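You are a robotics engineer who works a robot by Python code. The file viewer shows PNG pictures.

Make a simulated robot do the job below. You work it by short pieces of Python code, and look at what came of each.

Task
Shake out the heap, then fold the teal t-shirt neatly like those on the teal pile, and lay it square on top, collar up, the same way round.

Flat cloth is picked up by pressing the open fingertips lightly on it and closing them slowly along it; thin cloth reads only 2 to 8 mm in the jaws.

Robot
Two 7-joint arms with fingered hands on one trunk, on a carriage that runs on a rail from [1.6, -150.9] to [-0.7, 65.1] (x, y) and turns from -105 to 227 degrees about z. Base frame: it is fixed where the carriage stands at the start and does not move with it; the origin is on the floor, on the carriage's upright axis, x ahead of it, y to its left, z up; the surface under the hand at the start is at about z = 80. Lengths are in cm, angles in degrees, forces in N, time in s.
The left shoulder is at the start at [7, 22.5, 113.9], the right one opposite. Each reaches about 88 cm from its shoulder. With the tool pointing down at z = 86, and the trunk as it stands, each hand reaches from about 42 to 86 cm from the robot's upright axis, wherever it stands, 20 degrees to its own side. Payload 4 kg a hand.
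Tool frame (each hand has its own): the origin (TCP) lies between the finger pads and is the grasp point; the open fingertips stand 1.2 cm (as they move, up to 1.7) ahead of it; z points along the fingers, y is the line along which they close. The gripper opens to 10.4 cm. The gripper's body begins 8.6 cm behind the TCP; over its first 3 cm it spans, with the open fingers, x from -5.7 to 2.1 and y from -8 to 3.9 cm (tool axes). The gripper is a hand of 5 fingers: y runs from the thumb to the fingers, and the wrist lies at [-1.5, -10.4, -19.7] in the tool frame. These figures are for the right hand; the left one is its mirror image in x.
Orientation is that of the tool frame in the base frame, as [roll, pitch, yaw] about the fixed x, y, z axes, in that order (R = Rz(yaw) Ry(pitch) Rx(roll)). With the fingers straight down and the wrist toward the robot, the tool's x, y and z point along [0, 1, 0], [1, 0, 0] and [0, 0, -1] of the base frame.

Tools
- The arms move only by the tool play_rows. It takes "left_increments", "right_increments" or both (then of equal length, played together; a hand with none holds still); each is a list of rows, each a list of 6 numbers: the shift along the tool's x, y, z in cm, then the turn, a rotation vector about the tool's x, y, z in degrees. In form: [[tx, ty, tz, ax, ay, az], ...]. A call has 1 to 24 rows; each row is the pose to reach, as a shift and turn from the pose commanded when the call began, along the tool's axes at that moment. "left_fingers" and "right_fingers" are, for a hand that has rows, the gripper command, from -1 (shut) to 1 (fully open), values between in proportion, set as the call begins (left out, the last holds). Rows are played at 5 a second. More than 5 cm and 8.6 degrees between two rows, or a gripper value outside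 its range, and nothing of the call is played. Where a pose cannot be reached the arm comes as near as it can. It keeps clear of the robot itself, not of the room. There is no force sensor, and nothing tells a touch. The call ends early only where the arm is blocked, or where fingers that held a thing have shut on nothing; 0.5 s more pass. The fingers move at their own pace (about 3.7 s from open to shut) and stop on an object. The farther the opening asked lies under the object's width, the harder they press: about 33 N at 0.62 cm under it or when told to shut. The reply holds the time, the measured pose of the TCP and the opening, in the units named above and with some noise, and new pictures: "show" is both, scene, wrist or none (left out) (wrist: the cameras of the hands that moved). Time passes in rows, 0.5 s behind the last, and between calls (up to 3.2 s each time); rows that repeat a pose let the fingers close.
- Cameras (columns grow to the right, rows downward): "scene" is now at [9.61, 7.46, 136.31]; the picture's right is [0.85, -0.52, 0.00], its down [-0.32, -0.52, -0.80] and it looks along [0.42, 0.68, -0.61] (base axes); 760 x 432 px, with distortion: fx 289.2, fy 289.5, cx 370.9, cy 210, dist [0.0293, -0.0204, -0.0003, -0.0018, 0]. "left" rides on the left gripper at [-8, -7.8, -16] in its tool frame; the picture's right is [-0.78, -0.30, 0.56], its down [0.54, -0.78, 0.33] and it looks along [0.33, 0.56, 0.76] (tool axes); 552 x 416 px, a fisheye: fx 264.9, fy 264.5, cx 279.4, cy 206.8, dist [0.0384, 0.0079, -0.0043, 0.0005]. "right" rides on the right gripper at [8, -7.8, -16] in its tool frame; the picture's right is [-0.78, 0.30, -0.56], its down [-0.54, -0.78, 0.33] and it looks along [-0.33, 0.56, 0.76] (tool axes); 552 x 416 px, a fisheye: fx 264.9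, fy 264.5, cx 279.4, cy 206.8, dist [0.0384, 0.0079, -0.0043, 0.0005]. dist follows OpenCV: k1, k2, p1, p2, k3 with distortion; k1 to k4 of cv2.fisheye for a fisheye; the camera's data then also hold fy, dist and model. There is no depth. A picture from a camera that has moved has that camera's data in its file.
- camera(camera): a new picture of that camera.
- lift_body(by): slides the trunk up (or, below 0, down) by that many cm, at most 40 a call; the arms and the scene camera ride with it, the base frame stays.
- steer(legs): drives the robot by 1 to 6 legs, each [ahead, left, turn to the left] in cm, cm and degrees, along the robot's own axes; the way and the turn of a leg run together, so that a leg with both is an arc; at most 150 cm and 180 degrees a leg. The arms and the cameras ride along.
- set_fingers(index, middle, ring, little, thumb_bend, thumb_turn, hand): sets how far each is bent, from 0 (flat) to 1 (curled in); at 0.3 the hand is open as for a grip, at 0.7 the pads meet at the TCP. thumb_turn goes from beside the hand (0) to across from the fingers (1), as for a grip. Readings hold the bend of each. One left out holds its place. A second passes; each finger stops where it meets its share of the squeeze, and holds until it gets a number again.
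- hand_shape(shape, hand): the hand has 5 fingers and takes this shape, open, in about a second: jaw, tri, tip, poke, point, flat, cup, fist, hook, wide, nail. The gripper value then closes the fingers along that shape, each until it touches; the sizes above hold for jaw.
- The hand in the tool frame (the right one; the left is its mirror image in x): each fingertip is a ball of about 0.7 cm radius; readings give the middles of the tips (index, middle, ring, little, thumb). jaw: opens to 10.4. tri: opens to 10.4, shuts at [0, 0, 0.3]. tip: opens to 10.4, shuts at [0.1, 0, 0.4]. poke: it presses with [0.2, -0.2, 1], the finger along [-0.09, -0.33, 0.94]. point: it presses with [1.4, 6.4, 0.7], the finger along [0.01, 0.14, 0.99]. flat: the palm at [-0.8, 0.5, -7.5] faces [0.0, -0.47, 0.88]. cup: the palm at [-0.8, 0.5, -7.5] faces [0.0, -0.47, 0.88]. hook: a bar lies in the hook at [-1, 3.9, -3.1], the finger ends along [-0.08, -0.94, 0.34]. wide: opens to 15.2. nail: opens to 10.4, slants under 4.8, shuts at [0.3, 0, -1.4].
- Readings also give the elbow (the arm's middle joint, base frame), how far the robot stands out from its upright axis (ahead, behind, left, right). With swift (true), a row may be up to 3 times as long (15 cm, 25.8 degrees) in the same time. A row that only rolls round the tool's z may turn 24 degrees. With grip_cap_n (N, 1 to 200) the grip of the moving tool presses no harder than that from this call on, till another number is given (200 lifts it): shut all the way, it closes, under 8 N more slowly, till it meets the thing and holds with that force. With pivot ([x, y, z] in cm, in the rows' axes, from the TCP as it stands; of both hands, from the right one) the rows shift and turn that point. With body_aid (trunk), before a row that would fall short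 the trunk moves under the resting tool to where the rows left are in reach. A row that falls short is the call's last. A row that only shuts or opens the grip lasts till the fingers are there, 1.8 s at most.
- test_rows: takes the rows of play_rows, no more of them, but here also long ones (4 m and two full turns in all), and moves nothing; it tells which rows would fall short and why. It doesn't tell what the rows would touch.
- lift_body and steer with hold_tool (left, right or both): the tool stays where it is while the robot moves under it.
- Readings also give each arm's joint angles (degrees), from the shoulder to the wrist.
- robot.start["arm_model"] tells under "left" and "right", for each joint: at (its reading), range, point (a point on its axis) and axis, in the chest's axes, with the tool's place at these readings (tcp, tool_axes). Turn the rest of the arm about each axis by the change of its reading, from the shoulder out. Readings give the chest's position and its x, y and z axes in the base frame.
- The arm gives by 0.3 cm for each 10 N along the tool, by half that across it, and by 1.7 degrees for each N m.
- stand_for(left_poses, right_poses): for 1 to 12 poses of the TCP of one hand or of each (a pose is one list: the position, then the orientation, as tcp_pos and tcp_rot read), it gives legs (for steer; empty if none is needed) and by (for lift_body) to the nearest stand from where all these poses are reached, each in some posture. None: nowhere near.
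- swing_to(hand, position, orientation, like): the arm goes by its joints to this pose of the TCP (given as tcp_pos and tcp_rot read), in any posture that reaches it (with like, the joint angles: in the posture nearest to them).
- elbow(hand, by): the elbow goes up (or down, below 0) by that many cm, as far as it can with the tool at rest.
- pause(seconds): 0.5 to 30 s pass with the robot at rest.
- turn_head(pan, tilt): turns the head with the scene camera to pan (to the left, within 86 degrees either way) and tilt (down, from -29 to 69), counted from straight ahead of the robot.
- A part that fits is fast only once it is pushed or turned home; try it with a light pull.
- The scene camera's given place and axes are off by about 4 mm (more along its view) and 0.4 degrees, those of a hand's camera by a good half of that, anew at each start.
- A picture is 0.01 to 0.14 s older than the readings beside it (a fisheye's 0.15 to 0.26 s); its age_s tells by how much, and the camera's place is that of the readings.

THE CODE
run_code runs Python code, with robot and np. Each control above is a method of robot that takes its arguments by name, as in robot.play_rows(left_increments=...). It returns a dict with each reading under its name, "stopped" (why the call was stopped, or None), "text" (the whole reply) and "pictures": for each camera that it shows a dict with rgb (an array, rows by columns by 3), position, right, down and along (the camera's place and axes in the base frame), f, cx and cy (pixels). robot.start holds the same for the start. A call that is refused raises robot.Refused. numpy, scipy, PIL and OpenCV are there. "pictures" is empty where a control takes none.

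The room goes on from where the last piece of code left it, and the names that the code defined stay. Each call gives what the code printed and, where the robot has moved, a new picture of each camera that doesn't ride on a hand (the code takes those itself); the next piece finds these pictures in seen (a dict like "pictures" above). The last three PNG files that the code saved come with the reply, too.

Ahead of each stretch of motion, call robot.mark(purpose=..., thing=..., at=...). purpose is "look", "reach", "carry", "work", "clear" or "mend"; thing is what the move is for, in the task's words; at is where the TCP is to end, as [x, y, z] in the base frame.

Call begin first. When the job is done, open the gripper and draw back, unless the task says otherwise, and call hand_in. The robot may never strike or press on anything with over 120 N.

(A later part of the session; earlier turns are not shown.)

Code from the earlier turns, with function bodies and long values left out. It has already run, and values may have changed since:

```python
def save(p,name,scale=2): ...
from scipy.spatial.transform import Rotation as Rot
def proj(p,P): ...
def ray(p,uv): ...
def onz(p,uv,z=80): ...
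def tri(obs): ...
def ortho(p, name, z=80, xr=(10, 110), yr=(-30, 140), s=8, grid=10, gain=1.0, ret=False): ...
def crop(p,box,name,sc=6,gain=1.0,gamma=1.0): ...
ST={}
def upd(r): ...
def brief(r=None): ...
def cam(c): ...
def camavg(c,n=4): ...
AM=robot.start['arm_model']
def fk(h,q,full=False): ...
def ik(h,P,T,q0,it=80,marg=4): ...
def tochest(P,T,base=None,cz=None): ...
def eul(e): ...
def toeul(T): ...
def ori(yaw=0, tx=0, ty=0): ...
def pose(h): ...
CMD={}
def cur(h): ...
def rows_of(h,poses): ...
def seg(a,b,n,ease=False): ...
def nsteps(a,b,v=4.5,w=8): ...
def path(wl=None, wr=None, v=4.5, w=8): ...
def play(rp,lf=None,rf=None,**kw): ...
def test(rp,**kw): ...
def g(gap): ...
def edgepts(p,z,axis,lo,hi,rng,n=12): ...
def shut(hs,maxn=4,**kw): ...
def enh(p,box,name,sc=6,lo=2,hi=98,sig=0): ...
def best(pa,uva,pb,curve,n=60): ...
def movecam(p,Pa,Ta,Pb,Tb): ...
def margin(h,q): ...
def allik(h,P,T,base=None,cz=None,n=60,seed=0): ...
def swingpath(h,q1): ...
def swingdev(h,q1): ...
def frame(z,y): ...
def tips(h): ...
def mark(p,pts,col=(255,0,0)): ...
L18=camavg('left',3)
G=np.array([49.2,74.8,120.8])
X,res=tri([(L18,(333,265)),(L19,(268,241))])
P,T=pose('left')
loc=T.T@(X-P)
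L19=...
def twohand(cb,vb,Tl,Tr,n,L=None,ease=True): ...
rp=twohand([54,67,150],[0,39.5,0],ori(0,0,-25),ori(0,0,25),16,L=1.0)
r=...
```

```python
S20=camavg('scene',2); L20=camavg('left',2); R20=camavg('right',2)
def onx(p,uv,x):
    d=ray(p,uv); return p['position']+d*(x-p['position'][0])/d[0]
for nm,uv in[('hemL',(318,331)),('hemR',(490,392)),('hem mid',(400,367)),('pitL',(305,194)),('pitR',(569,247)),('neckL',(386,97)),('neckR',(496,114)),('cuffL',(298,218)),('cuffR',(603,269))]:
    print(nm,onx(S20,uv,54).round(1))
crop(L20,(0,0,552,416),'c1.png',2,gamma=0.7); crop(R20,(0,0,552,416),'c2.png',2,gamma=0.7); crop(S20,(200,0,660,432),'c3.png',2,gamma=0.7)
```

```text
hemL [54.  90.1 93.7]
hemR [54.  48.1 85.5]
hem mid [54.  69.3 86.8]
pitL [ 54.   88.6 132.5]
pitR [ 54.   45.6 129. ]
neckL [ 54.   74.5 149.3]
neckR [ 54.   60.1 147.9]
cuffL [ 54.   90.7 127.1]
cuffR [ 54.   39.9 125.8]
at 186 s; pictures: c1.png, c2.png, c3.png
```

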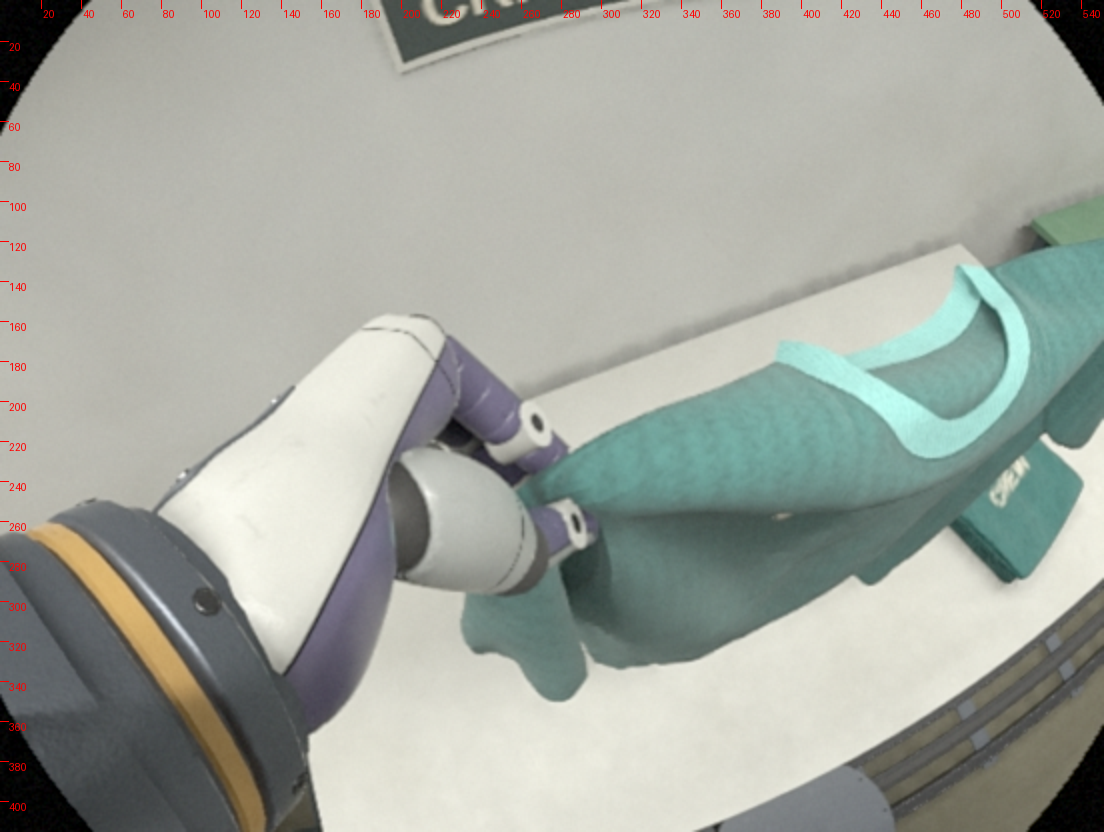

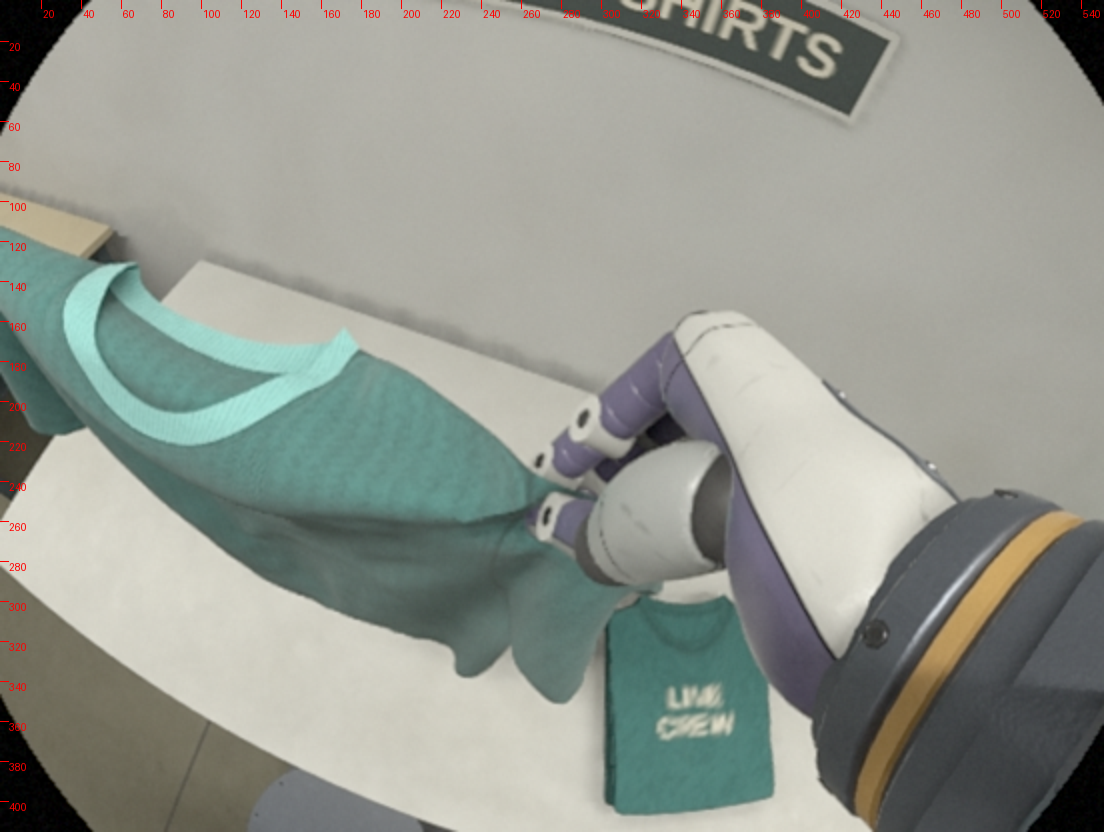

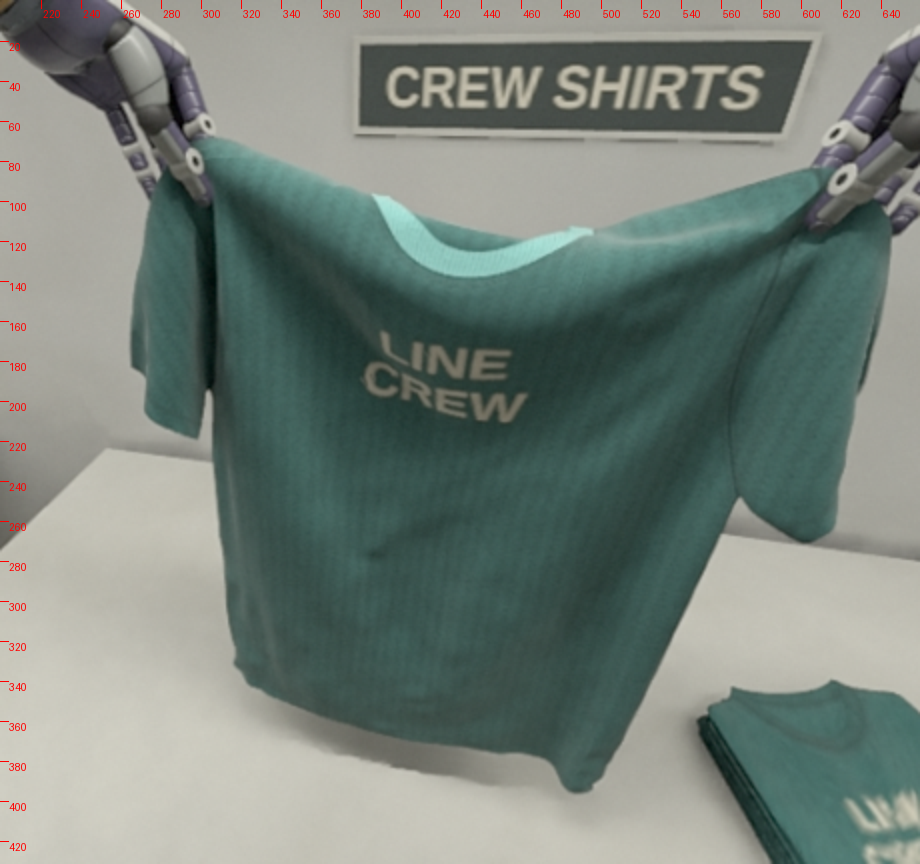

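```python
def Rz(a): return Rot.from_euler('z',a,degrees=True).as_matrix()
def to_now(ps,base,cz):
    b=ST['robot x, y, heading']; o=np.array([b[0],b[1],ST['chest position'][2]]); out=[]
    for P,T in ps:
        p,t=tochest(P,T,base,cz); out.append((Rz(b[2])@p+o,Rz(b[2])@t))
    return out
def track(h,ps,base,cz,q0):
    q=np.array(q0,float); out=[]
    rg=np.array(AM[h]['range']); mid=rg.mean(1); sp=(rg[:,1]-rg[:,0])/2
    for P,T in ps:
        p,t=tochest(P,T,base,cz)
        for k in range(6):
            q,e=ik(h,p,t,q,it=25,marg=1)
            _,_,pts,axs=fk(h,q,True); J=np.r_[np.cross(axs,p-pts).T,20*axs.T]; N=np.linalg.svd(J)[2][-1]
            u=(q-mid)/sp; gr=-(u**5)/sp; q=q+N*np.clip(N@gr*3000,-8,8)
        q,e=ik(h,p,t,q,it=30,marg=1); pts=fk(h,q,True)[2]
        out.append((round(e,1),int(margin(h,q).min()),q.round().astype(int).tolist(),pts[3].round().tolist(),pts[5].round().tolist()))
    return out
qL=ST['left_joint angles']; qR=ST['right_joint angles']
for hd in(35,45,55):
    print('heading',hd)
    for dy,z,cz in((48,143,132),(15,112,132),(48,112,118),(30,90,118),(15,83,118)):
        a=track('left',[(np.array([36.5,dy,z]),ori(75,10,-45))],[-0.5,0,hd],cz,qL)[0]
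        b=track('right',[(np.array([76,dy,z]),ori(75,30,-15))],[-0.5,0,hd],cz,qR)[0]
        print(dy,z,'L',a,'\n      R',b)
```

```text
heading 35
48 143 L (np.float64(0.0), 23, [114, 50, -76, 115, 60, -91, 120], [28.0, 47.0, 10.0], [39.0, 20.0, 22.0]) 
      R (np.float64(7.4), 1, [111, 9, -103, 39, -96, 22, -171], [39.0, -26.0, 12.0], [67.0, -13.0, 18.0])
15 112 L (np.float64(4.1), 1, [85, 3, -102, 129, 30, -114, 171], [41.0, 22.0, -3.0], [23.0, -4.0, -7.0]) 
      R (np.float64(0.0), 9, [110, 53, -138, 80, -145, -16, -129], [28.0, -49.0, 6.0], [56.0, -43.0, -8.0])
48 112 L (np.float64(0.0), 15, [85, 55, -74, 129, 36, -87, 129], [28.0, 49.0, -1.0], [39.0, 20.0, 5.0]) 
      R (np.float64(4.8), 1, [102, 9, -118, 41, -90, 9, -171], [40.0, -26.0, 6.0], [69.0, -13.0, 3.0])
30 90 L (np.float64(0.0), 11, [39, 27, -77, 129, -18, -103, 133], [27.0, 36.0, -24.0], [28.0, 5.0, -17.0]) 
      R (np.float64(0.0), 21, [90, 31, -125, 56, -132, -14, -138], [37.0, -38.0, -1.0], [64.0, -30.0, -16.0])
15 83 L (np.float64(0.0), 16, [12, 4, -77, 112, -48, -98, 125], [15.0, 23.0, -33.0], [20.0, -7.0, -24.0]) 
      R (np.float64(0.0), 24, [79, 50, -117, 66, -139, -21, -148], [30.0, -47.0, -5.0], [56.0, -43.0, -23.0])
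heading 45
48 143 L (np.float64(0.0), 28, [111, 37, -76, 108, 58, -86, 119], [33.0, 41.0, 11.0], [41.0, 13.0, 22.0]) 
      R (np.float64(5.8), 1, [115, 25, -106, 48, -96, 26, -171], [36.0, -35.0, 13.0], [66.0, -25.0, 19.0])
15 112 L (np.float64(2.1), 1, [86, -9, -103, 122, 29, -114, 171], [40.0, 15.0, -3.0], [20.0, -10.0, -8.0]) 
      R (np.float64(0.0), 0, [122, 70, -147, 87, -156, -14, -123], [18.0, -54.0, 5.0], [48.0, -52.0, -8.0])
48 112 L (np.float64(0.0), 23, [86, 40, -75, 121, 35, -85, 127], [34.0, 43.0, -2.0], [41.0, 13.0, 5.0]) 
      R (np.float64(3.2), 1, [106, 25, -121, 52, -90, 10, -171], [38.0, -35.0, 8.0], [68.0, -26.0, 4.0])
30 90 L (np.float64(0.0), 16, [43, 18, -81, 122, -15, -98, 131], [30.0, 31.0, -24.0], [29.0, -0.0, -17.0]) 
      R (np.float64(0.0), 25, [87, 50, -116, 69, -134, -8, -146], [30.0, -47.0, -2.0], [58.0, -41.0, -16.0])
15 83 L (np.float64(0.0), 9, [33, -1, -96, 108, -30, -106, 138], [25.0, 20.0, -29.0], [18.0, -11.0, -24.0]) 
      R (np.float64(0.0), 21, [72, 67, -107, 75, -141, -19, -151], [21.0, -53.0, -5.0], [48.0, -52.0, -23.0])
heading 55
48 143 L (np.float64(0.0), 33, [110, 24, -75, 99, 58, -81, 117], [37.0, 35.0, 11.0], [43.0, 5.0, 22.0]) 
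      R (np.float64(4.5), 1, [123, 38, -119, 58, -90, 26, -171], [31.0, -42.0, 14.0], [62.0, -36.0, 20.0])
15 112 L (np.float64(0.0), 1, [86, -20, -104, 116, 28, -114, 171], [38.0, 9.0, -3.0], [16.0, -14.0, -9.0]) 
      R (np.float64(0.0), 29, [-11, 106, -21, 93, -134, -18, -143], [11.0, -55.0, 8.0], [38.0, -59.0, -8.0])
48 112 L (np.float64(0.0), 32, [86, 27, -76, 112, 34, -80, 124], [38.0, 36.0, -2.0], [43.0, 5.0, 5.0]) 
      R (np.float64(2.1), 1, [113, 41, -127, 62, -90, 11, -171], [32.0, -44.0, 9.0], [63.0, -38.0, 5.0])
30 90 L (np.float64(0.0), 22, [46, 9, -85, 116, -12, -93, 129], [32.0, 26.0, -23.0], [28.0, -5.0, -17.0]) 
      R (np.float64(0.0), 23, [82, 68, -108, 78, -137, -5, -149], [21.0, -53.0, -3.0], [50.0, -50.0, -16.0])
15 83 L (np.float64(0.0), 15, [33, -6, -99, 103, -28, -100, 136], [25.0, 17.0, -28.0], [16.0, -14.0, -24.0]) 
      R (np.float64(0.0), 15, [54, 82, -91, 80, -136, -20, -157], [12.0, -56.0, -4.0], [38.0, -59.0, -23.0])
at 186 s; pictures: none, as the robot has not moved
```

```python
def lay_wp(dy,z,k,c=56.0,w=40.5):
    # k: 0 = arms far out along the rail direction, 1 = drawn in
    Tl=ori(72-12*k,5+10*k,-35-10*k); Tr=ori(55+17*k,40-10*k,-10+0*k)
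    return (np.array([c-w/2,dy,z]),Tl),(np.array([c+w/2,dy,z]),Tr)
def stage(dy0,z0,dy1,z1,n=8,y0=0):
    W=[lay_wp(y0+dy0+(dy1-dy0)*s,z0+(z1-z0)*s,s) for s in np.linspace(0,1,n)]
    return [w[0] for w in W],[w[1] for w in W]
for hd,cz,args in((48,134,(48,144,22,117)),(42,120,(48,117,20,84)),(48,120,(46,117,20,84))):
    l,r_=stage(*args,n=4); print(hd,cz,args)
    for a,b in zip(track('left',l,[-0.5,0,hd],cz,qL),track('right',r_,[-0.5,0,hd],cz,qR)): print('  L',a,'\n  R',b)
    l,r_=stage(*args,n=8)
    r=test({'left':to_now(l,[-0.5,0,hd],cz),'right':to_now(r_,[-0.5,0,hd],cz)})
```

```text
48 134 (48, 144, 22, 117)
  L (np.float64(0.0), 30, [114, 33, -77, 99, 69, -85, 105], [34.0, 39.0, 12.0], [44.0, 11.0, 24.0]) 
  R (np.float64(0.0), 9, [108, 26, -91, 45, -111, 32, -163], [37.0, -36.0, 10.0], [67.0, -27.0, 19.0])
  L (np.float64(0.0), 24, [109, 31, -83, 120, 57, -84, 127], [35.0, 38.0, 10.0], [37.0, 6.0, 14.0]) 
  R (np.float64(0.0), 14, [107, 46, -100, 70, -111, 26, -158], [31.0, -46.0, 7.0], [61.0, -35.0, 11.0])
  L (np.float64(0.0), 13, [98, 20, -89, 131, 38, -95, 144], [39.0, 32.0, 4.0], [30.0, 2.0, 4.0]) 
  R (np.float64(0.0), 1, [110, 60, -114, 82, -98, 15, -171], [25.0, -51.0, 5.0], [55.0, -42.0, 3.0])
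  L (np.float64(0.0), 6, [74, 6, -94, 131, 9, -109, 144], [40.0, 24.0, -10.0], [23.0, -3.0, -7.0]) 
  R (np.float64(0.0), 1, [123, 65, -146, 86, -160, -9, -108], [21.0, -53.0, 7.0], [50.0, -49.0, -5.0])
right hand would fall short: row 6, 7, 8 (row 6: joint 7 at its end (1 is at the shoulder); short by 0.3 cm and 0.0 degrees; another posture of the arm reaches the last pose; with body_aid the robot looks for a place from which the rows are in reach)
left fingertips at the last pose, as now bent (base frame): [[40.7, 51.4, 117.1], [40.3, 52.6, 115.8], [39.6, 53.9, 114.8], [39.1, 55.8, 114.6], [39.8, 51.8, 116.4]]
right fingertips at the last pose, as now bent (base frame): [[67.1, 22.9, 116.6], [67.9, 21.3, 116.8], [68.1, 19.6, 117.4], [68.2, 18.4, 118.8], [66.9, 21.8, 116.6]]
42 120 (48, 117, 20, 84)
  L (np.float64(0.0), 27, [98, 45, -78, 117, 54, -84, 115], [32.0, 45.0, 4.0], [43.0, 16.0, 11.0]) 
  R (np.float64(0.0), 28, [98, 20, -98, 46, -126, 21, -143], [39.0, -32.0, 4.0], [69.0, -20.0, 6.0])
  L (np.float64(0.0), 13, [82, 38, -84, 131, 30, -90, 132], [35.0, 42.0, -3.0], [36.0, 10.0, -1.0]) 
  R (np.float64(0.0), 24, [89, 39, -97, 67, -139, 15, -137], [35.0, -42.0, -1.0], [64.0, -29.0, -4.0])
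  L (np.float64(0.0), 13, [54, 25, -85, 130, -4, -97, 131], [33.0, 35.0, -19.0], [29.0, 4.0, -13.0]) 
  R (np.float64(0.0), 25, [79, 50, -98, 73, -138, 3, -143], [30.0, -47.0, -5.0], [59.0, -37.0, -14.0])
  L (np.float64(0.0), 28, [23, 15, -83, 116, -37, -84, 125], [20.0, 30.0, -31.0], [22.0, -2.0, -26.0]) 
  R (np.float64(0.0), 25, [73, 55, -108, 67, -139, -16, -145], [27.0, -49.0, -7.0], [54.0, -45.0, -24.0])
every row is in reach
left fingertips at the last pose, as now bent (base frame): [[40.5, 54.3, 98.1], [40.0, 55.5, 96.8], [39.2, 56.7, 95.8], [38.5, 58.5, 95.6], [39.6, 54.6, 97.4]]
right fingertips at the last pose, as now bent (base frame): [[69.6, 28.7, 97.5], [70.7, 27.2, 97.8], [71.0, 25.6, 98.4], [71.3, 24.3, 99.8], [69.6, 27.6, 97.6]]
48 120 (46, 117, 20, 84)
  L (np.float64(0.0), 30, [99, 35, -79, 114, 54, -83, 117], [36.0, 40.0, 5.0], [42.0, 10.0, 11.0]) 
  R (np.float64(0.0), 26, [96, 36, -92, 62, -137, 27, -138], [35.0, -41.0, 3.0], [65.0, -29.0, 6.0])
  L (np.float64(0.0), 17, [84, 29, -85, 127, 30, -89, 132], [38.0, 37.0, -3.0], [35.0, 5.0, -1.0]) 
  R (np.float64(0.0), 21, [86, 52, -91, 76, -143, 19, -137], [30.0, -48.0, -2.0], [59.0, -36.0, -4.0])
  L (np.float64(0.0), 17, [56, 19, -88, 126, -3, -95, 130], [34.0, 31.0, -18.0], [28.0, 0.0, -13.0]) 
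  R (np.float64(0.0), 23, [73, 62, -90, 79, -140, 5, -144], [24.0, -51.0, -5.0], [54.0, -44.0, -14.0])
  L (np.float64(0.0), 31, [25, 11, -86, 113, -35, -82, 124], [22.0, 27.0, -30.0], [22.0, -4.0, -26.0]) 
  R (np.float64(0.0), 24, [66, 65, -100, 72, -140, -15, -147], [22.0, -52.0, -7.0], [49.0, -51.0, -24.0])
every row is in reach
left fingertips at the last pose, as now bent (base frame): [[39.2, 50.1, 98.1], [38.9, 51.3, 96.8], [38.2, 52.6, 95.8], [37.7, 54.5, 95.6], [38.3, 50.5, 97.4]]
right fingertips at the last pose, as now bent (base frame): [[65.5, 21.5, 97.6], [66.4, 19.9, 97.8], [66.6, 18.3, 98.4], [66.7, 17.0, 99.8], [65.3, 20.4, 97.6]]
at 186 s; pictures: scene
```

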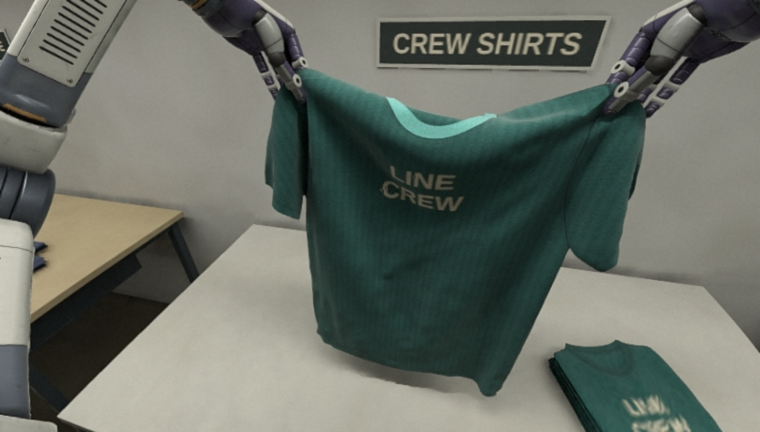

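```python
print(tri([(S20,(490,393)),(R20,(233,337)),(L20,(434,291))]),tri([(S20,(319,334)),(L20,(303,331))]))
def lay_wp(Y,z,k,c=56.0,w=40.3,yr=56):
    Tl=ori(72-10*k,5+10*k,-35-10*k); Tr=ori(55+(yr-55)*k,40-8*k,-10)
    return (np.array([c-w/2,Y,z]),Tl),(np.array([c+w/2,Y,z]),Tr)
def stage(Y0,z0,Y1,z1,n=8,**kw):
    W=[lay_wp(Y0+(Y1-Y0)*s,z0+(z1-z0)*s,s,**kw) for s in np.linspace(0,1,n)]
    return [w[0] for w in W],[w[1] for w in W]
B=[-0.5,0,48]
l1,r1=stage(48,145,22,118,n=7); l2,r2=stage(47,118,20,91,n=7,yr=68)
mid=stage(22,118,47,118,n=4)
mid=([(p,l1[-1][1]) for p,_ in mid[0]],[(p,r1[-1][1]) for p,_ in mid[1]])
r=test({'left':to_now(l1+mid[0]+l2,B,134),'right':to_now(r1+mid[1]+r2,B,134)})
r=test({'left':to_now(l2+[(l2[-1][0]-[0,2,8],l2[-1][1])],B,134),'right':to_now(r2+[(r2[-1][0]-[0,2,8],r2[-1][1])],B,134)})
```

```text
(array([51.50124726, 49.22877779, 88.80136556]), array([0.43, 0.23, 0.61])) (array([55.59780951, 90.65914675, 90.22896349]), array([0.17, 0.17]))
every row is in reach
left fingertips at the last pose, as now bent (base frame): [[39.3, 50.0, 91.1], [39.0, 51.2, 89.8], [38.2, 52.5, 88.8], [37.7, 54.4, 88.6], [38.4, 50.4, 90.4]]
right fingertips at the last pose, as now bent (base frame): [[65.5, 21.6, 90.6], [66.3, 20.0, 90.9], [66.3, 18.3, 91.4], [66.3, 17.0, 92.8], [65.3, 20.5, 90.6]]
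every row is in reach
left fingertips at the last pose, as now bent (base frame): [[37.9, 48.7, 83.1], [37.5, 49.9, 81.8], [36.8, 51.2, 80.8], [36.2, 53.0, 80.6], [37.0, 49.1, 82.4]]
right fingertips at the last pose, as now bent (base frame): [[64.0, 20.2, 82.6], [64.8, 18.6, 82.9], [64.8, 16.9, 83.4], [64.8, 15.6, 84.8], [63.8, 19.2, 82.6]]
at 186 s; pictures: scene
```

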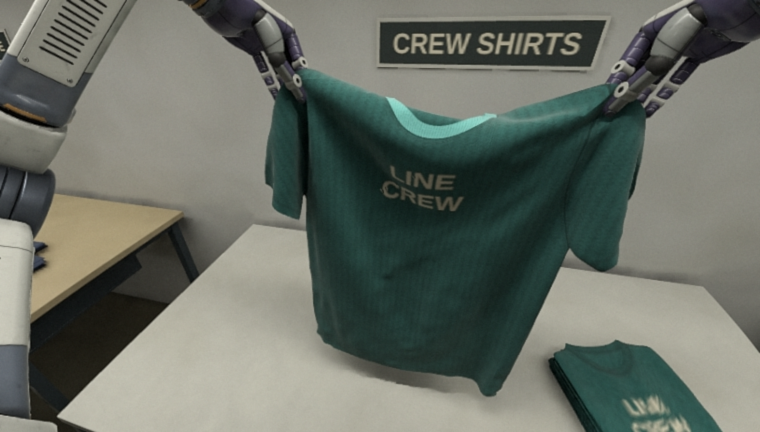

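```python
(pl,tl),(pr,tr)=cur('left'),cur('right')
def both(dx,dz,w,tx=0):
    c=(pl+pr)/2+np.array([dx,0,dz]); return (c+[0,w/2,0],ori(0,tx,-25)),(c-[0,w/2,0],ori(0,tx,25))
seq=[both(3,7,39.5,10)]*2+[both(-2,-1,40.3,-3)]*2+[both(3,7,39.5,10)]*2+[both(-2,-1,40.3,-3)]*2+[both(0,-1,40.3,0)]*2
sh={'left':[s[0] for s in seq],'right':[s[1] for s in seq]}
r=test(sh,swift=True)
if 'every row' in r['text']:
    robot.mark(purpose='work',thing='shake out the t-shirt by both shoulders',at=[54,87,149])
    r=play(sh,swift=True); print(ST['left_fingertips'],ST['right_fingertips'])
    robot.mark(purpose='carry',thing='t-shirt to the free part of the table',at=[36,112,145])
    r=upd(robot.steer(legs=[[0,0,48]])); CMD.clear(); brief()
    S21=cam('scene'); crop(S21,(200,0,660,432),'c1.png',2.5,gamma=0.7)
```

```text
every row is in reach
left fingertips at the last pose, as now bent (base frame): [[54.3, 86.3, 148.9], [54.2, 88.0, 148.2], [53.9, 89.7, 147.8], [54.1, 91.5, 148.3], [53.5, 87.2, 148.6]]
right fingertips at the last pose, as now bent (base frame): [[54.2, 47.9, 149.0], [54.3, 46.3, 148.1], [54.0, 44.5, 147.9], [54.2, 42.7, 148.4], [53.6, 46.9, 148.8]]
[[-0.76, 0.31, 0.41], [1.06, 0.19, 0.47], [2.78, -0.17, 0.04], [4.32, 0.1, -1.19], [0.23, -0.51, 0.35]] [[0.62, 0.18, 0.41], [-1.13, 0.33, 0.57], [-2.88, 0.02, 0.03], [-4.23, 0.25, -1.2], [-0.2, -0.38, 0.19]]
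t 191.4 stopped None base [-0.57, 64.44, 48.0] chest [-0.74, 64.42, 133.89]
  left [19.08, 120.28, 148.91] [179.6, 25.0, 137.6] gap 0.0 q [110.0, 50.3, -58.8, 88.2, 93.0, -93.6, 50.8] elb [-17.0, 117.2, 142.7]
  right [48.76, 93.44, 149.05] [-179.7, -24.7, 137.7] gap 0.0 q [114.4, 45.7, -65.4, 89.5, -86.1, 90.5, -122.3] elb [52.9, 55.6, 145.0]
at 192 s; pictures: scene, c1.png
```

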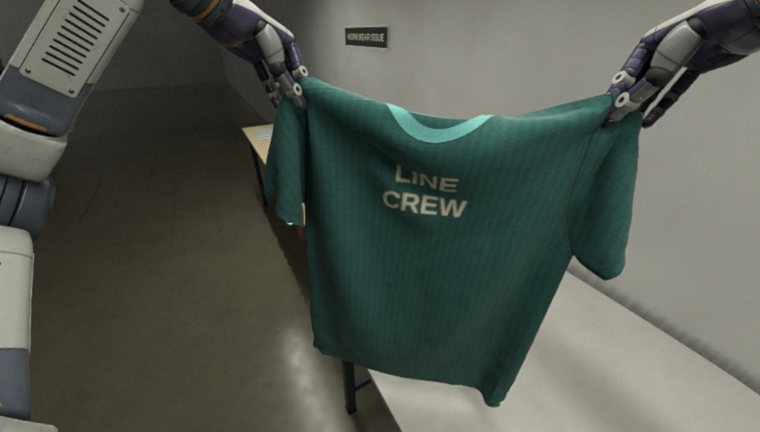

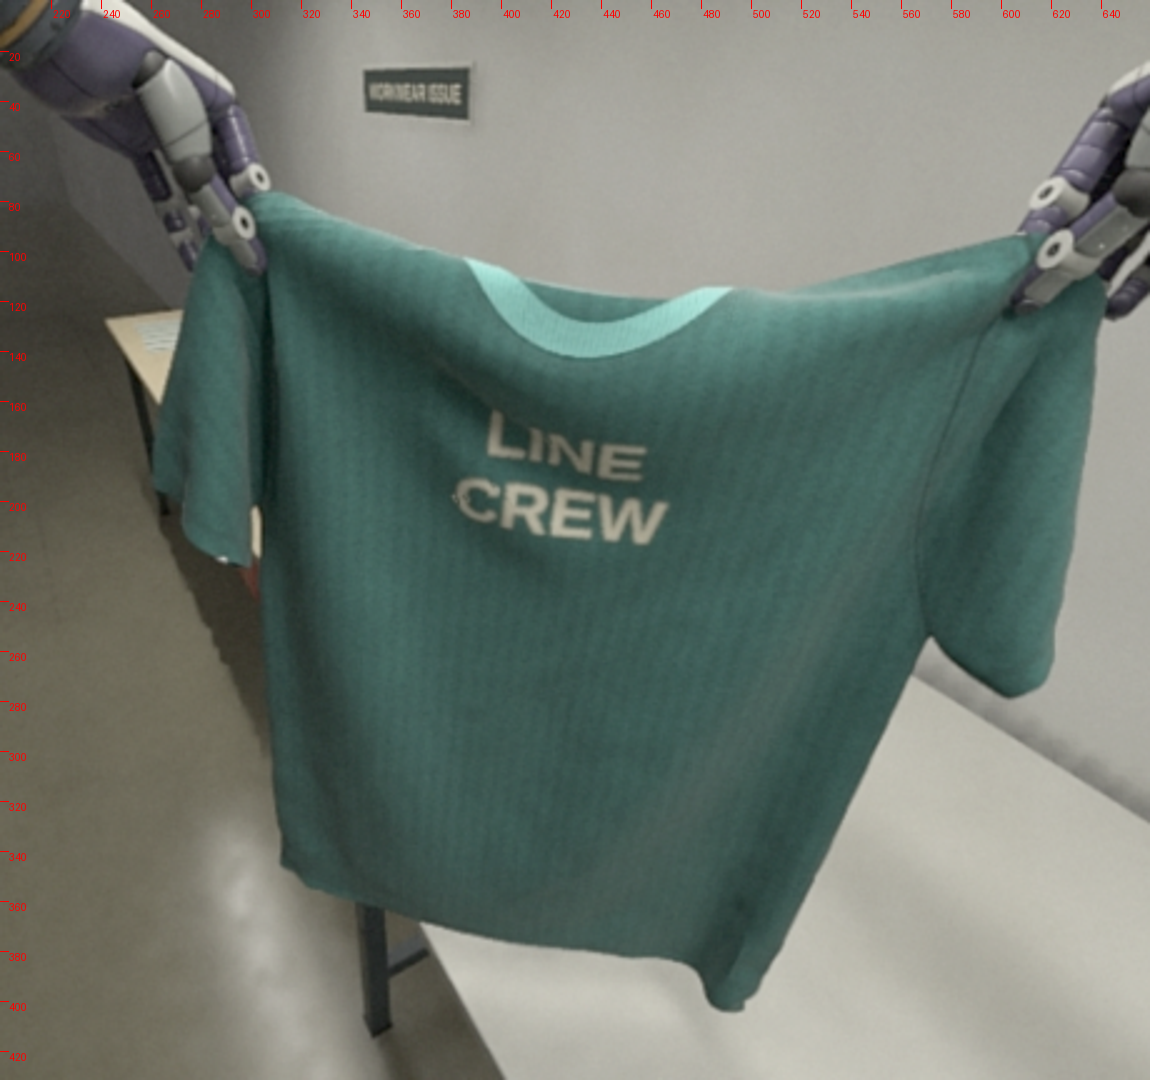

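```python
l1,r1=stage(112.4,145.5,86.4,118,n=9)
rp=twohand([56,112.4,145.5],[-40.3,0,0],l1[0][1],r1[0][1],14,L=0.3)
r=test({'left':rp['left']+l1[1:],'right':rp['right']+r1[1:]})
if 'every row' in r['text']:
    r=play(rp); brief()
    r=upd(robot.turn_head(pan=-8,tilt=44))
    S21=cam('scene'); crop(S21,(150,0,610,432),'c1.png',2.5,gamma=0.7)
```

```text
every row is in reach
left fingertips at the last pose, as now bent (base frame): [[36.7, 86.3, 118.3], [35.6, 86.8, 117.0], [34.1, 87.1, 116.0], [32.4, 87.9, 115.8], [35.8, 85.9, 117.6]]
right fingertips at the last pose, as now bent (base frame): [[75.8, 86.9, 117.6], [77.5, 86.1, 118.0], [78.4, 84.7, 118.5], [79.2, 83.6, 119.8], [76.3, 86.0, 117.7]]
t 198.4 stopped None base [-0.57, 64.44, 48.0] chest [-0.66, 64.33, 133.97]
  left [35.91, 112.24, 145.48] [175.1, 34.8, 162.0] gap 0.0 q [109.5, 29.9, -69.1, 96.8, 65.9, -90.3, 101.5] elb [-4.9, 116.0, 144.8]
  right [76.24, 112.29, 145.46] [140.0, 9.6, 144.9] gap 0.0 q [103.3, 24.0, -74.7, 41.6, -118.4, 37.9, -170.2] elb [50.4, 69.2, 141.8]
at 200 s; pictures: scene, c1.png
```

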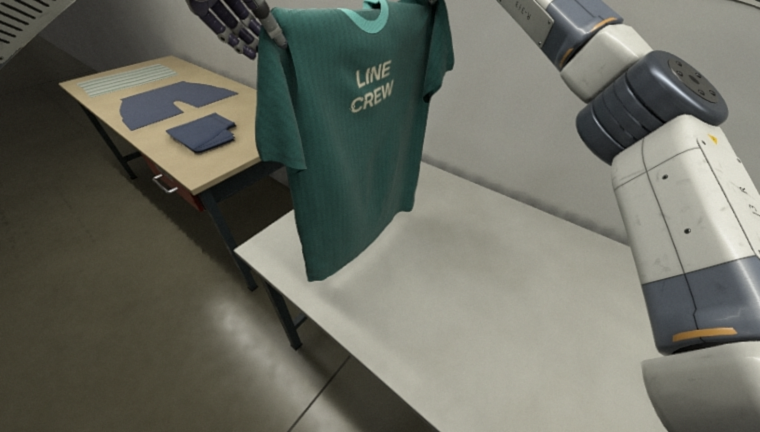

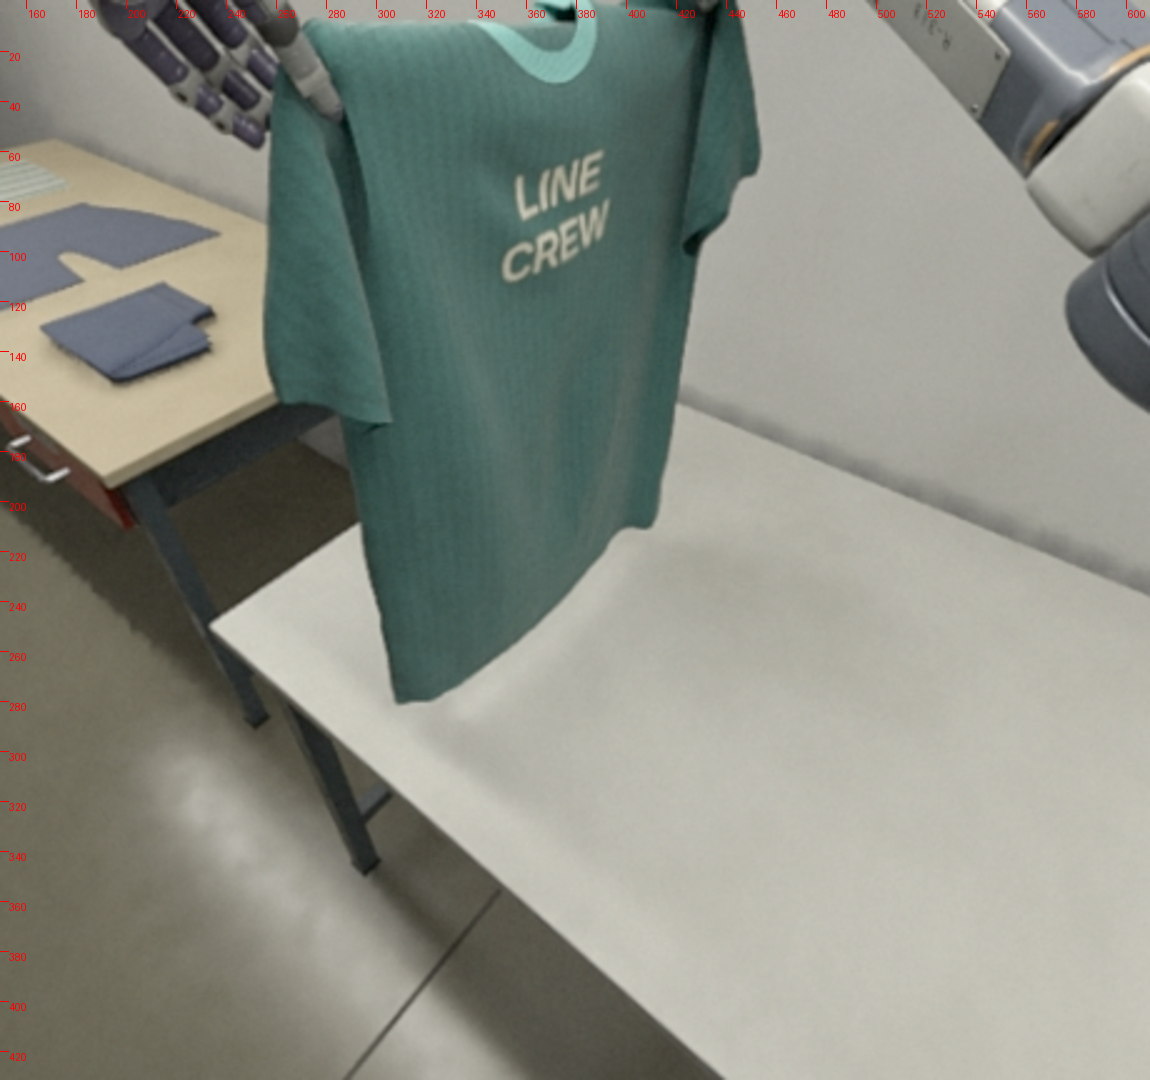

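```python
crop(cam('left'),(100,100,552,416),'c1.png',2.2,gamma=0.7); crop(cam('right'),(0,100,452,416),'c2.png',2.2,gamma=0.7); crop(cam('scene'),(230,0,480,300),'c3.png',3,gamma=0.7)
def lay_wp(Y,z,k,c=56.0,w=40.3,yr=56):
    Tl=ori(72+10*k,5+10*k,-35+5*k); Tr=ori(55+(yr-55)*k,40-8*k,-10)
    return (np.array([c-w/2,Y,z]),Tl),(np.array([c+w/2,Y,z]),Tr)
l1,r1=stage(112.4,145.5,87.4,119,n=9)
r=test({'left':l1[1:],'right':r1[1:]})
for a in track('left',l1[::2],ST['robot x, y, heading'],134,ST['left_joint angles']): print(a)
```

```text
every row is in reach
left fingertips at the last pose, as now bent (base frame): [[36.7, 87.6, 119.1], [35.2, 87.7, 118.2], [33.5, 87.5, 117.6], [31.6, 87.7, 117.9], [35.8, 87.0, 118.6]]
right fingertips at the last pose, as now bent (base frame): [[75.8, 87.9, 118.6], [77.6, 87.1, 118.9], [78.5, 85.7, 119.5], [79.2, 84.6, 120.8], [76.3, 87.1, 118.7]]
(np.float64(0.0), 29, [115, 31, -76, 97, 70, -86, 104], [34.0, 39.0, 13.0], [44.0, 11.0, 26.0])
(np.float64(0.0), 27, [117, 28, -86, 111, 66, -88, 124], [34.0, 37.0, 14.0], [39.0, 5.0, 19.0])
(np.float64(0.0), 22, [120, 18, -94, 118, 63, -93, 144], [36.0, 31.0, 16.0], [34.0, -1.0, 12.0])
(np.float64(0.0), 10, [119, 3, -101, 120, 64, -99, 162], [37.0, 22.0, 16.0], [28.0, -6.0, 5.0])
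(np.float64(0.0), 1, [106, -11, -101, 116, 59, -114, 171], [39.0, 14.0, 9.0], [24.0, -12.0, -2.0])
at 201 s; pictures: scene, c1.png, c2.png, c3.png
```

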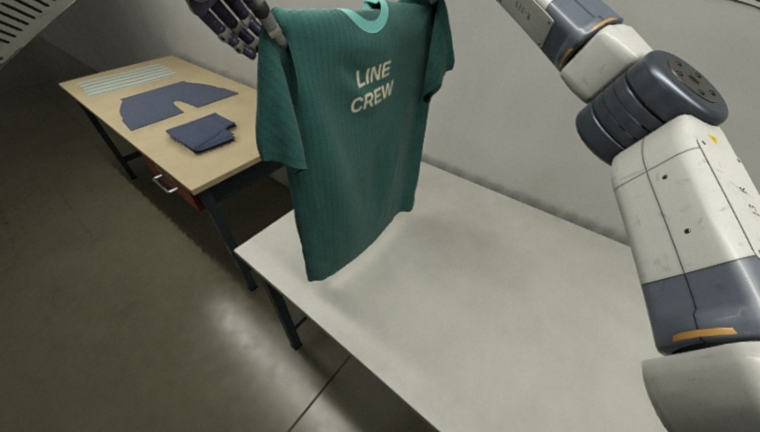

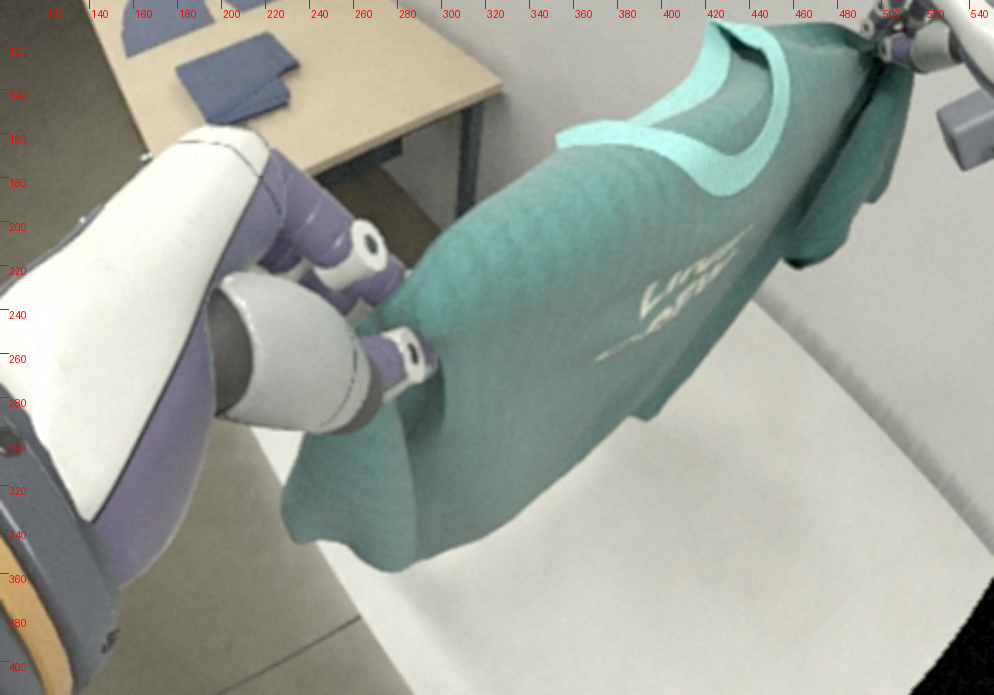

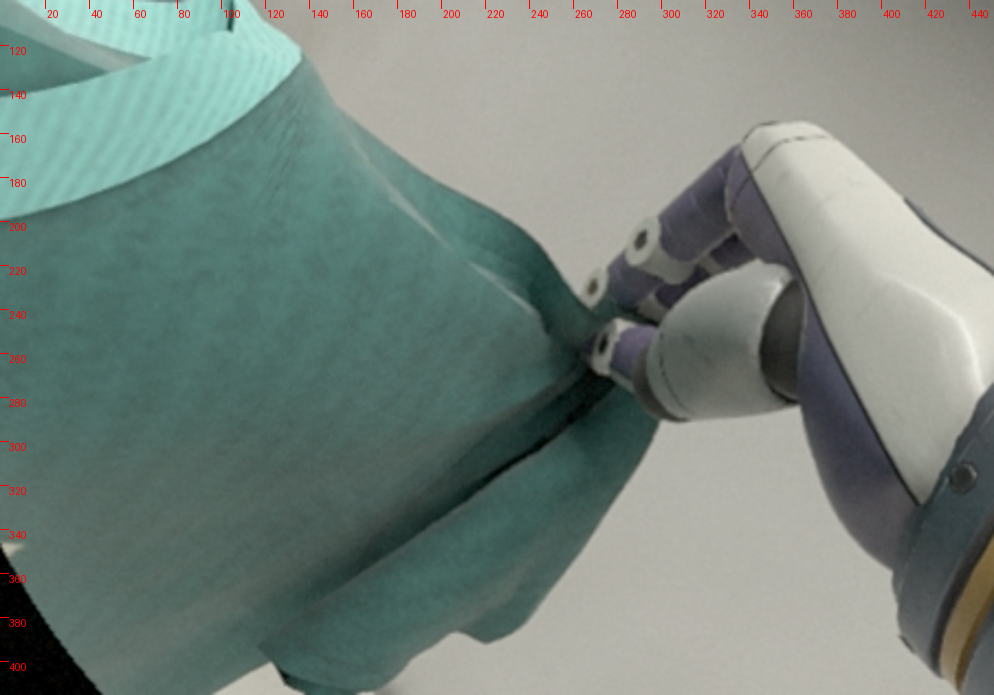

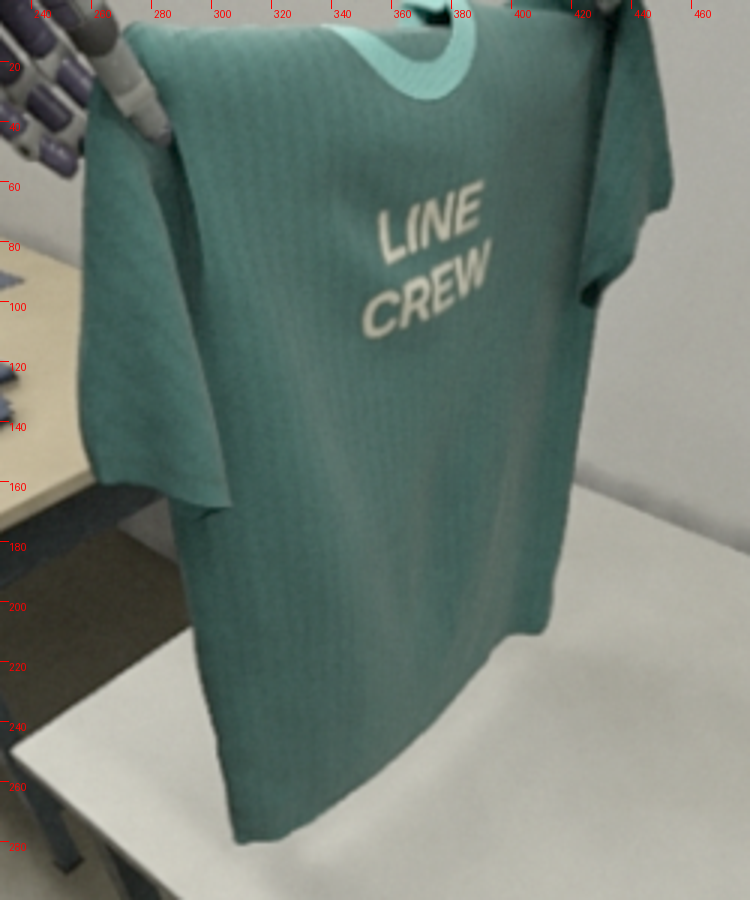

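```python
def lay_wp(Y,z,k,c=56.0,w=40.3,yr=56):
    Tl=ori(72-6*k,5+8*k,-35-5*k); Tr=ori(55+(yr-55)*k,40-8*k,-10)
    return (np.array([c-w/2,Y,z]),Tl),(np.array([c+w/2,Y,z]),Tr)
l1,r1=stage(112.4,145.5,86.4,120,n=13)
r=test({'left':l1[1:],'right':r1[1:]})
if 'every row' in r['text']:
    robot.mark(purpose='work',thing='lay the t-shirt face down on the table',at=[36,46,83])
    r=play({'left':l1[1:],'right':r1[1:]}); brief()
    crop(cam('left'),(100,0,552,416),'c1.png',2.2,gamma=0.7); crop(cam('scene'),(150,0,610,432),'c3.png',2.2,gamma=0.7)
```

```text
every row is in reach
left fingertips at the last pose, as now bent (base frame): [[36.7, 86.3, 120.2], [35.4, 86.8, 119.0], [33.9, 87.1, 118.2], [32.1, 87.8, 118.1], [35.8, 86.0, 119.6]]
right fingertips at the last pose, as now bent (base frame): [[75.8, 86.9, 119.6], [77.6, 86.1, 119.9], [78.5, 84.7, 120.5], [79.2, 83.6, 121.8], [76.3, 86.0, 119.7]]
t 204.4 stopped None base [-0.57, 64.44, 48.0] chest [-0.64, 64.36, 133.71]
  left [35.97, 86.24, 119.95] [167.2, 39.9, 155.9] gap 0.0 q [92.7, 0.7, -95.1, 128.2, 33.5, -110.1, 156.8] elb [11.3, 108.8, 135.2]
  right [76.19, 86.37, 119.94] [147.9, 9.6, 145.9] gap 0.0 q [77.3, 73.7, -78.7, 95.9, -132.7, 26.4, -147.9] elb [52.1, 41.2, 131.6]
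at 205 s; pictures: scene, c1.png, c3.png
```

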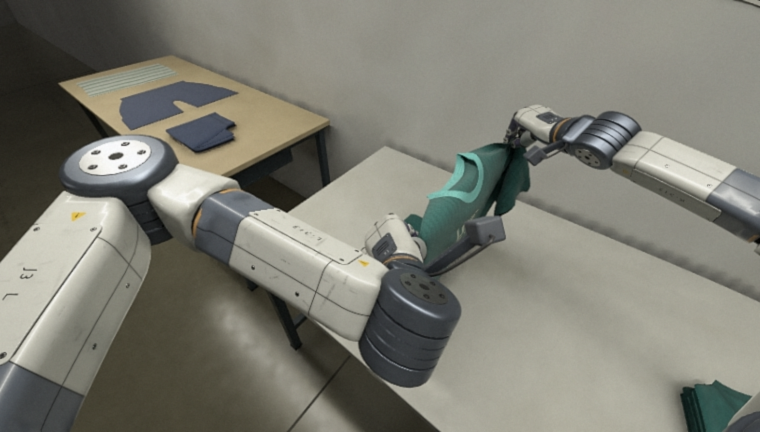

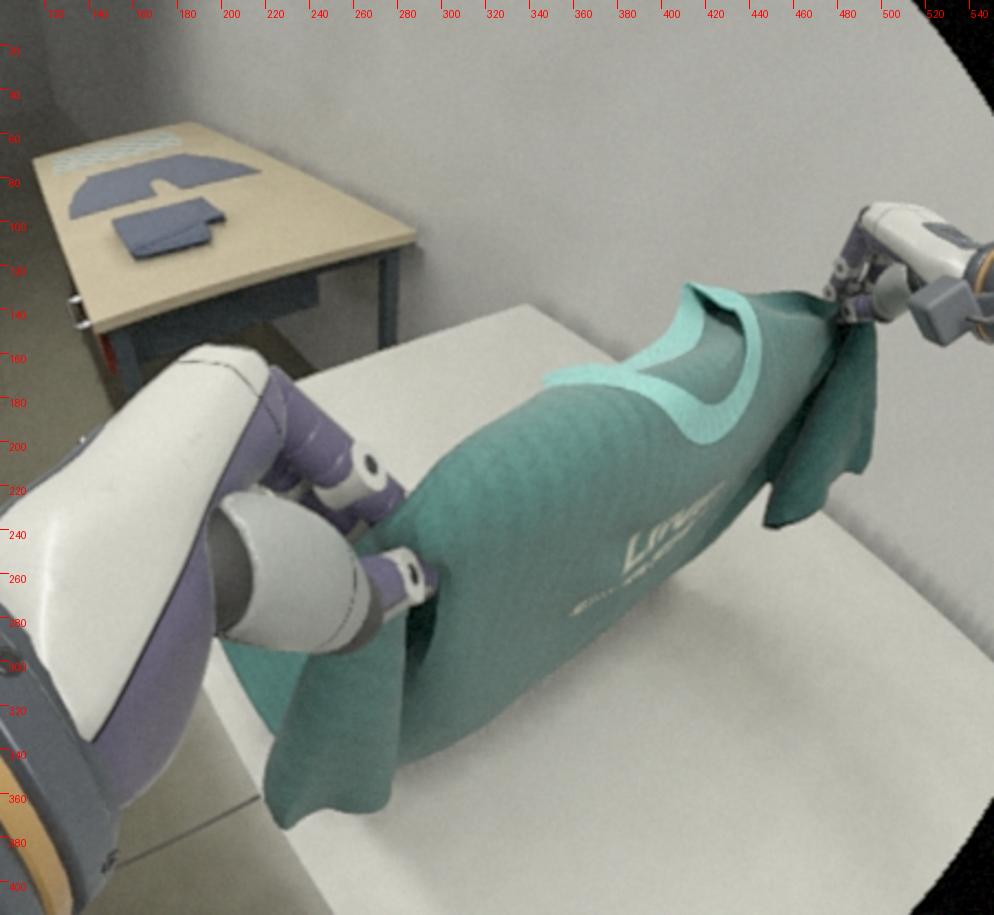

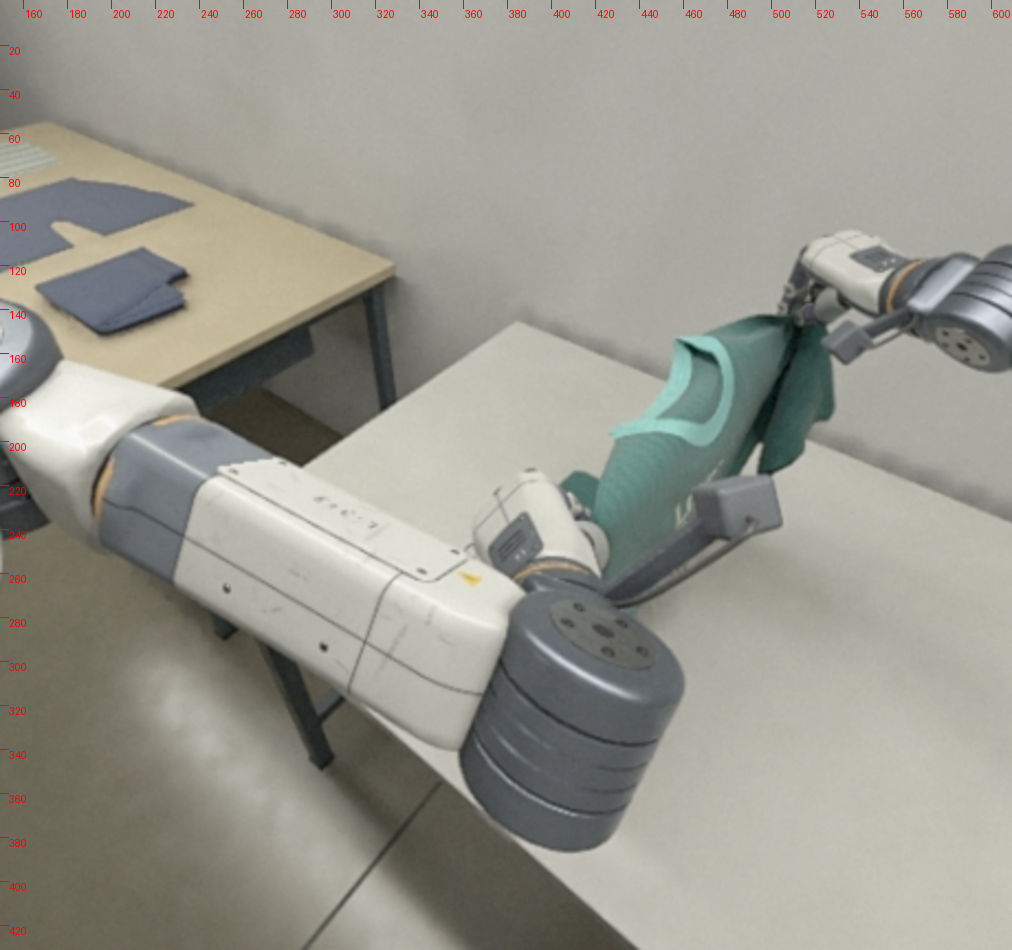

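```python
def railleg(y,hd=None):
    b=ST['robot x, y, heading']; x=1.6+(y+150.9)*(-2.3/216)
    d=Rz(b[2]).T@np.array([x-b[0],y-b[1],0]); return [round(d[0],2),round(d[1],2),0 if hd is None else round(hd-b[2],2)]
r=upd(robot.steer(legs=[railleg(38.5)],hold_tool='both')); CMD.clear(); brief()
crop(cam('scene'),(150,0,610,432),'c3.png',2.2,gamma=0.7)
def lay_wp(Y,z,k,c=56.0,w=40.3,yr=66):
    Tl=ori(66+12*min(1,2*k),13+7*k,-40+15*min(1,2*k)); Tr=ori(56+(yr-56)*k,32,-10)
    return (np.array([c-w/2,Y,z]),Tl),(np.array([c+w/2,Y,z]),Tr)
l2,r2=stage(86.4,120,59.5,93,n=13)
r=test({'left':l2[1:]+[(l2[-1][0]-[0,2,9],l2[-1][1])],'right':r2[1:]+[(r2[-1][0]-[0,2,9],r2[-1][1])]})
for a in track('left',l2[::3],ST['robot x, y, heading'],134,ST['left_joint angles']): print(a)
```

```text
t 212.6 stopped None base [-0.19, 38.5, 48.1] chest [-0.37, 38.33, 133.86]
  left [35.98, 86.18, 119.98] [167.2, 39.9, 155.9] gap 0.0 q [95.1, 40.0, -99.3, 119.2, 29.6, -67.8, 133.1] elb [-9.2, 92.4, 136.0]
  right [76.24, 86.21, 119.93] [148.2, 10.0, 146.1] gap 0.0 q [83.4, 29.3, -80.3, 52.5, -136.2, 28.7, -149.9] elb [52.5, 41.0, 130.7]
every row is in reach
left fingertips at the last pose, as now bent (base frame): [[36.6, 57.8, 84.0], [35.0, 58.1, 83.2], [33.3, 58.0, 82.7], [31.4, 58.2, 83.2], [35.7, 57.3, 83.6]]
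right fingertips at the last pose, as now bent (base frame): [[75.7, 58.0, 83.7], [77.5, 57.5, 83.9], [78.6, 56.3, 84.5], [79.5, 55.4, 85.9], [76.4, 57.2, 83.8]]
(np.float64(0.0), 24, [85, 41, -88, 120, 28, -72, 126], [34.0, 43.0, -2.0], [42.0, 12.0, -2.0])
(np.float64(0.0), 19, [74, 26, -88, 121, 16, -96, 129], [37.0, 36.0, -9.0], [37.0, 4.0, -8.0])
(np.float64(0.0), 1, [63, 11, -91, 114, 6, -113, 130], [37.0, 27.0, -15.0], [32.0, -5.0, -14.0])
(np.float64(0.0), 8, [26, 0, -75, 106, -35, -106, 105], [22.0, 21.0, -30.0], [27.0, -9.0, -21.0])
(np.float64(0.0), 14, [7, -8, -71, 92, -57, -93, 107], [12.0, 16.0, -33.0], [22.0, -14.0, -28.0])
at 213 s; pictures: scene, c3.png
```

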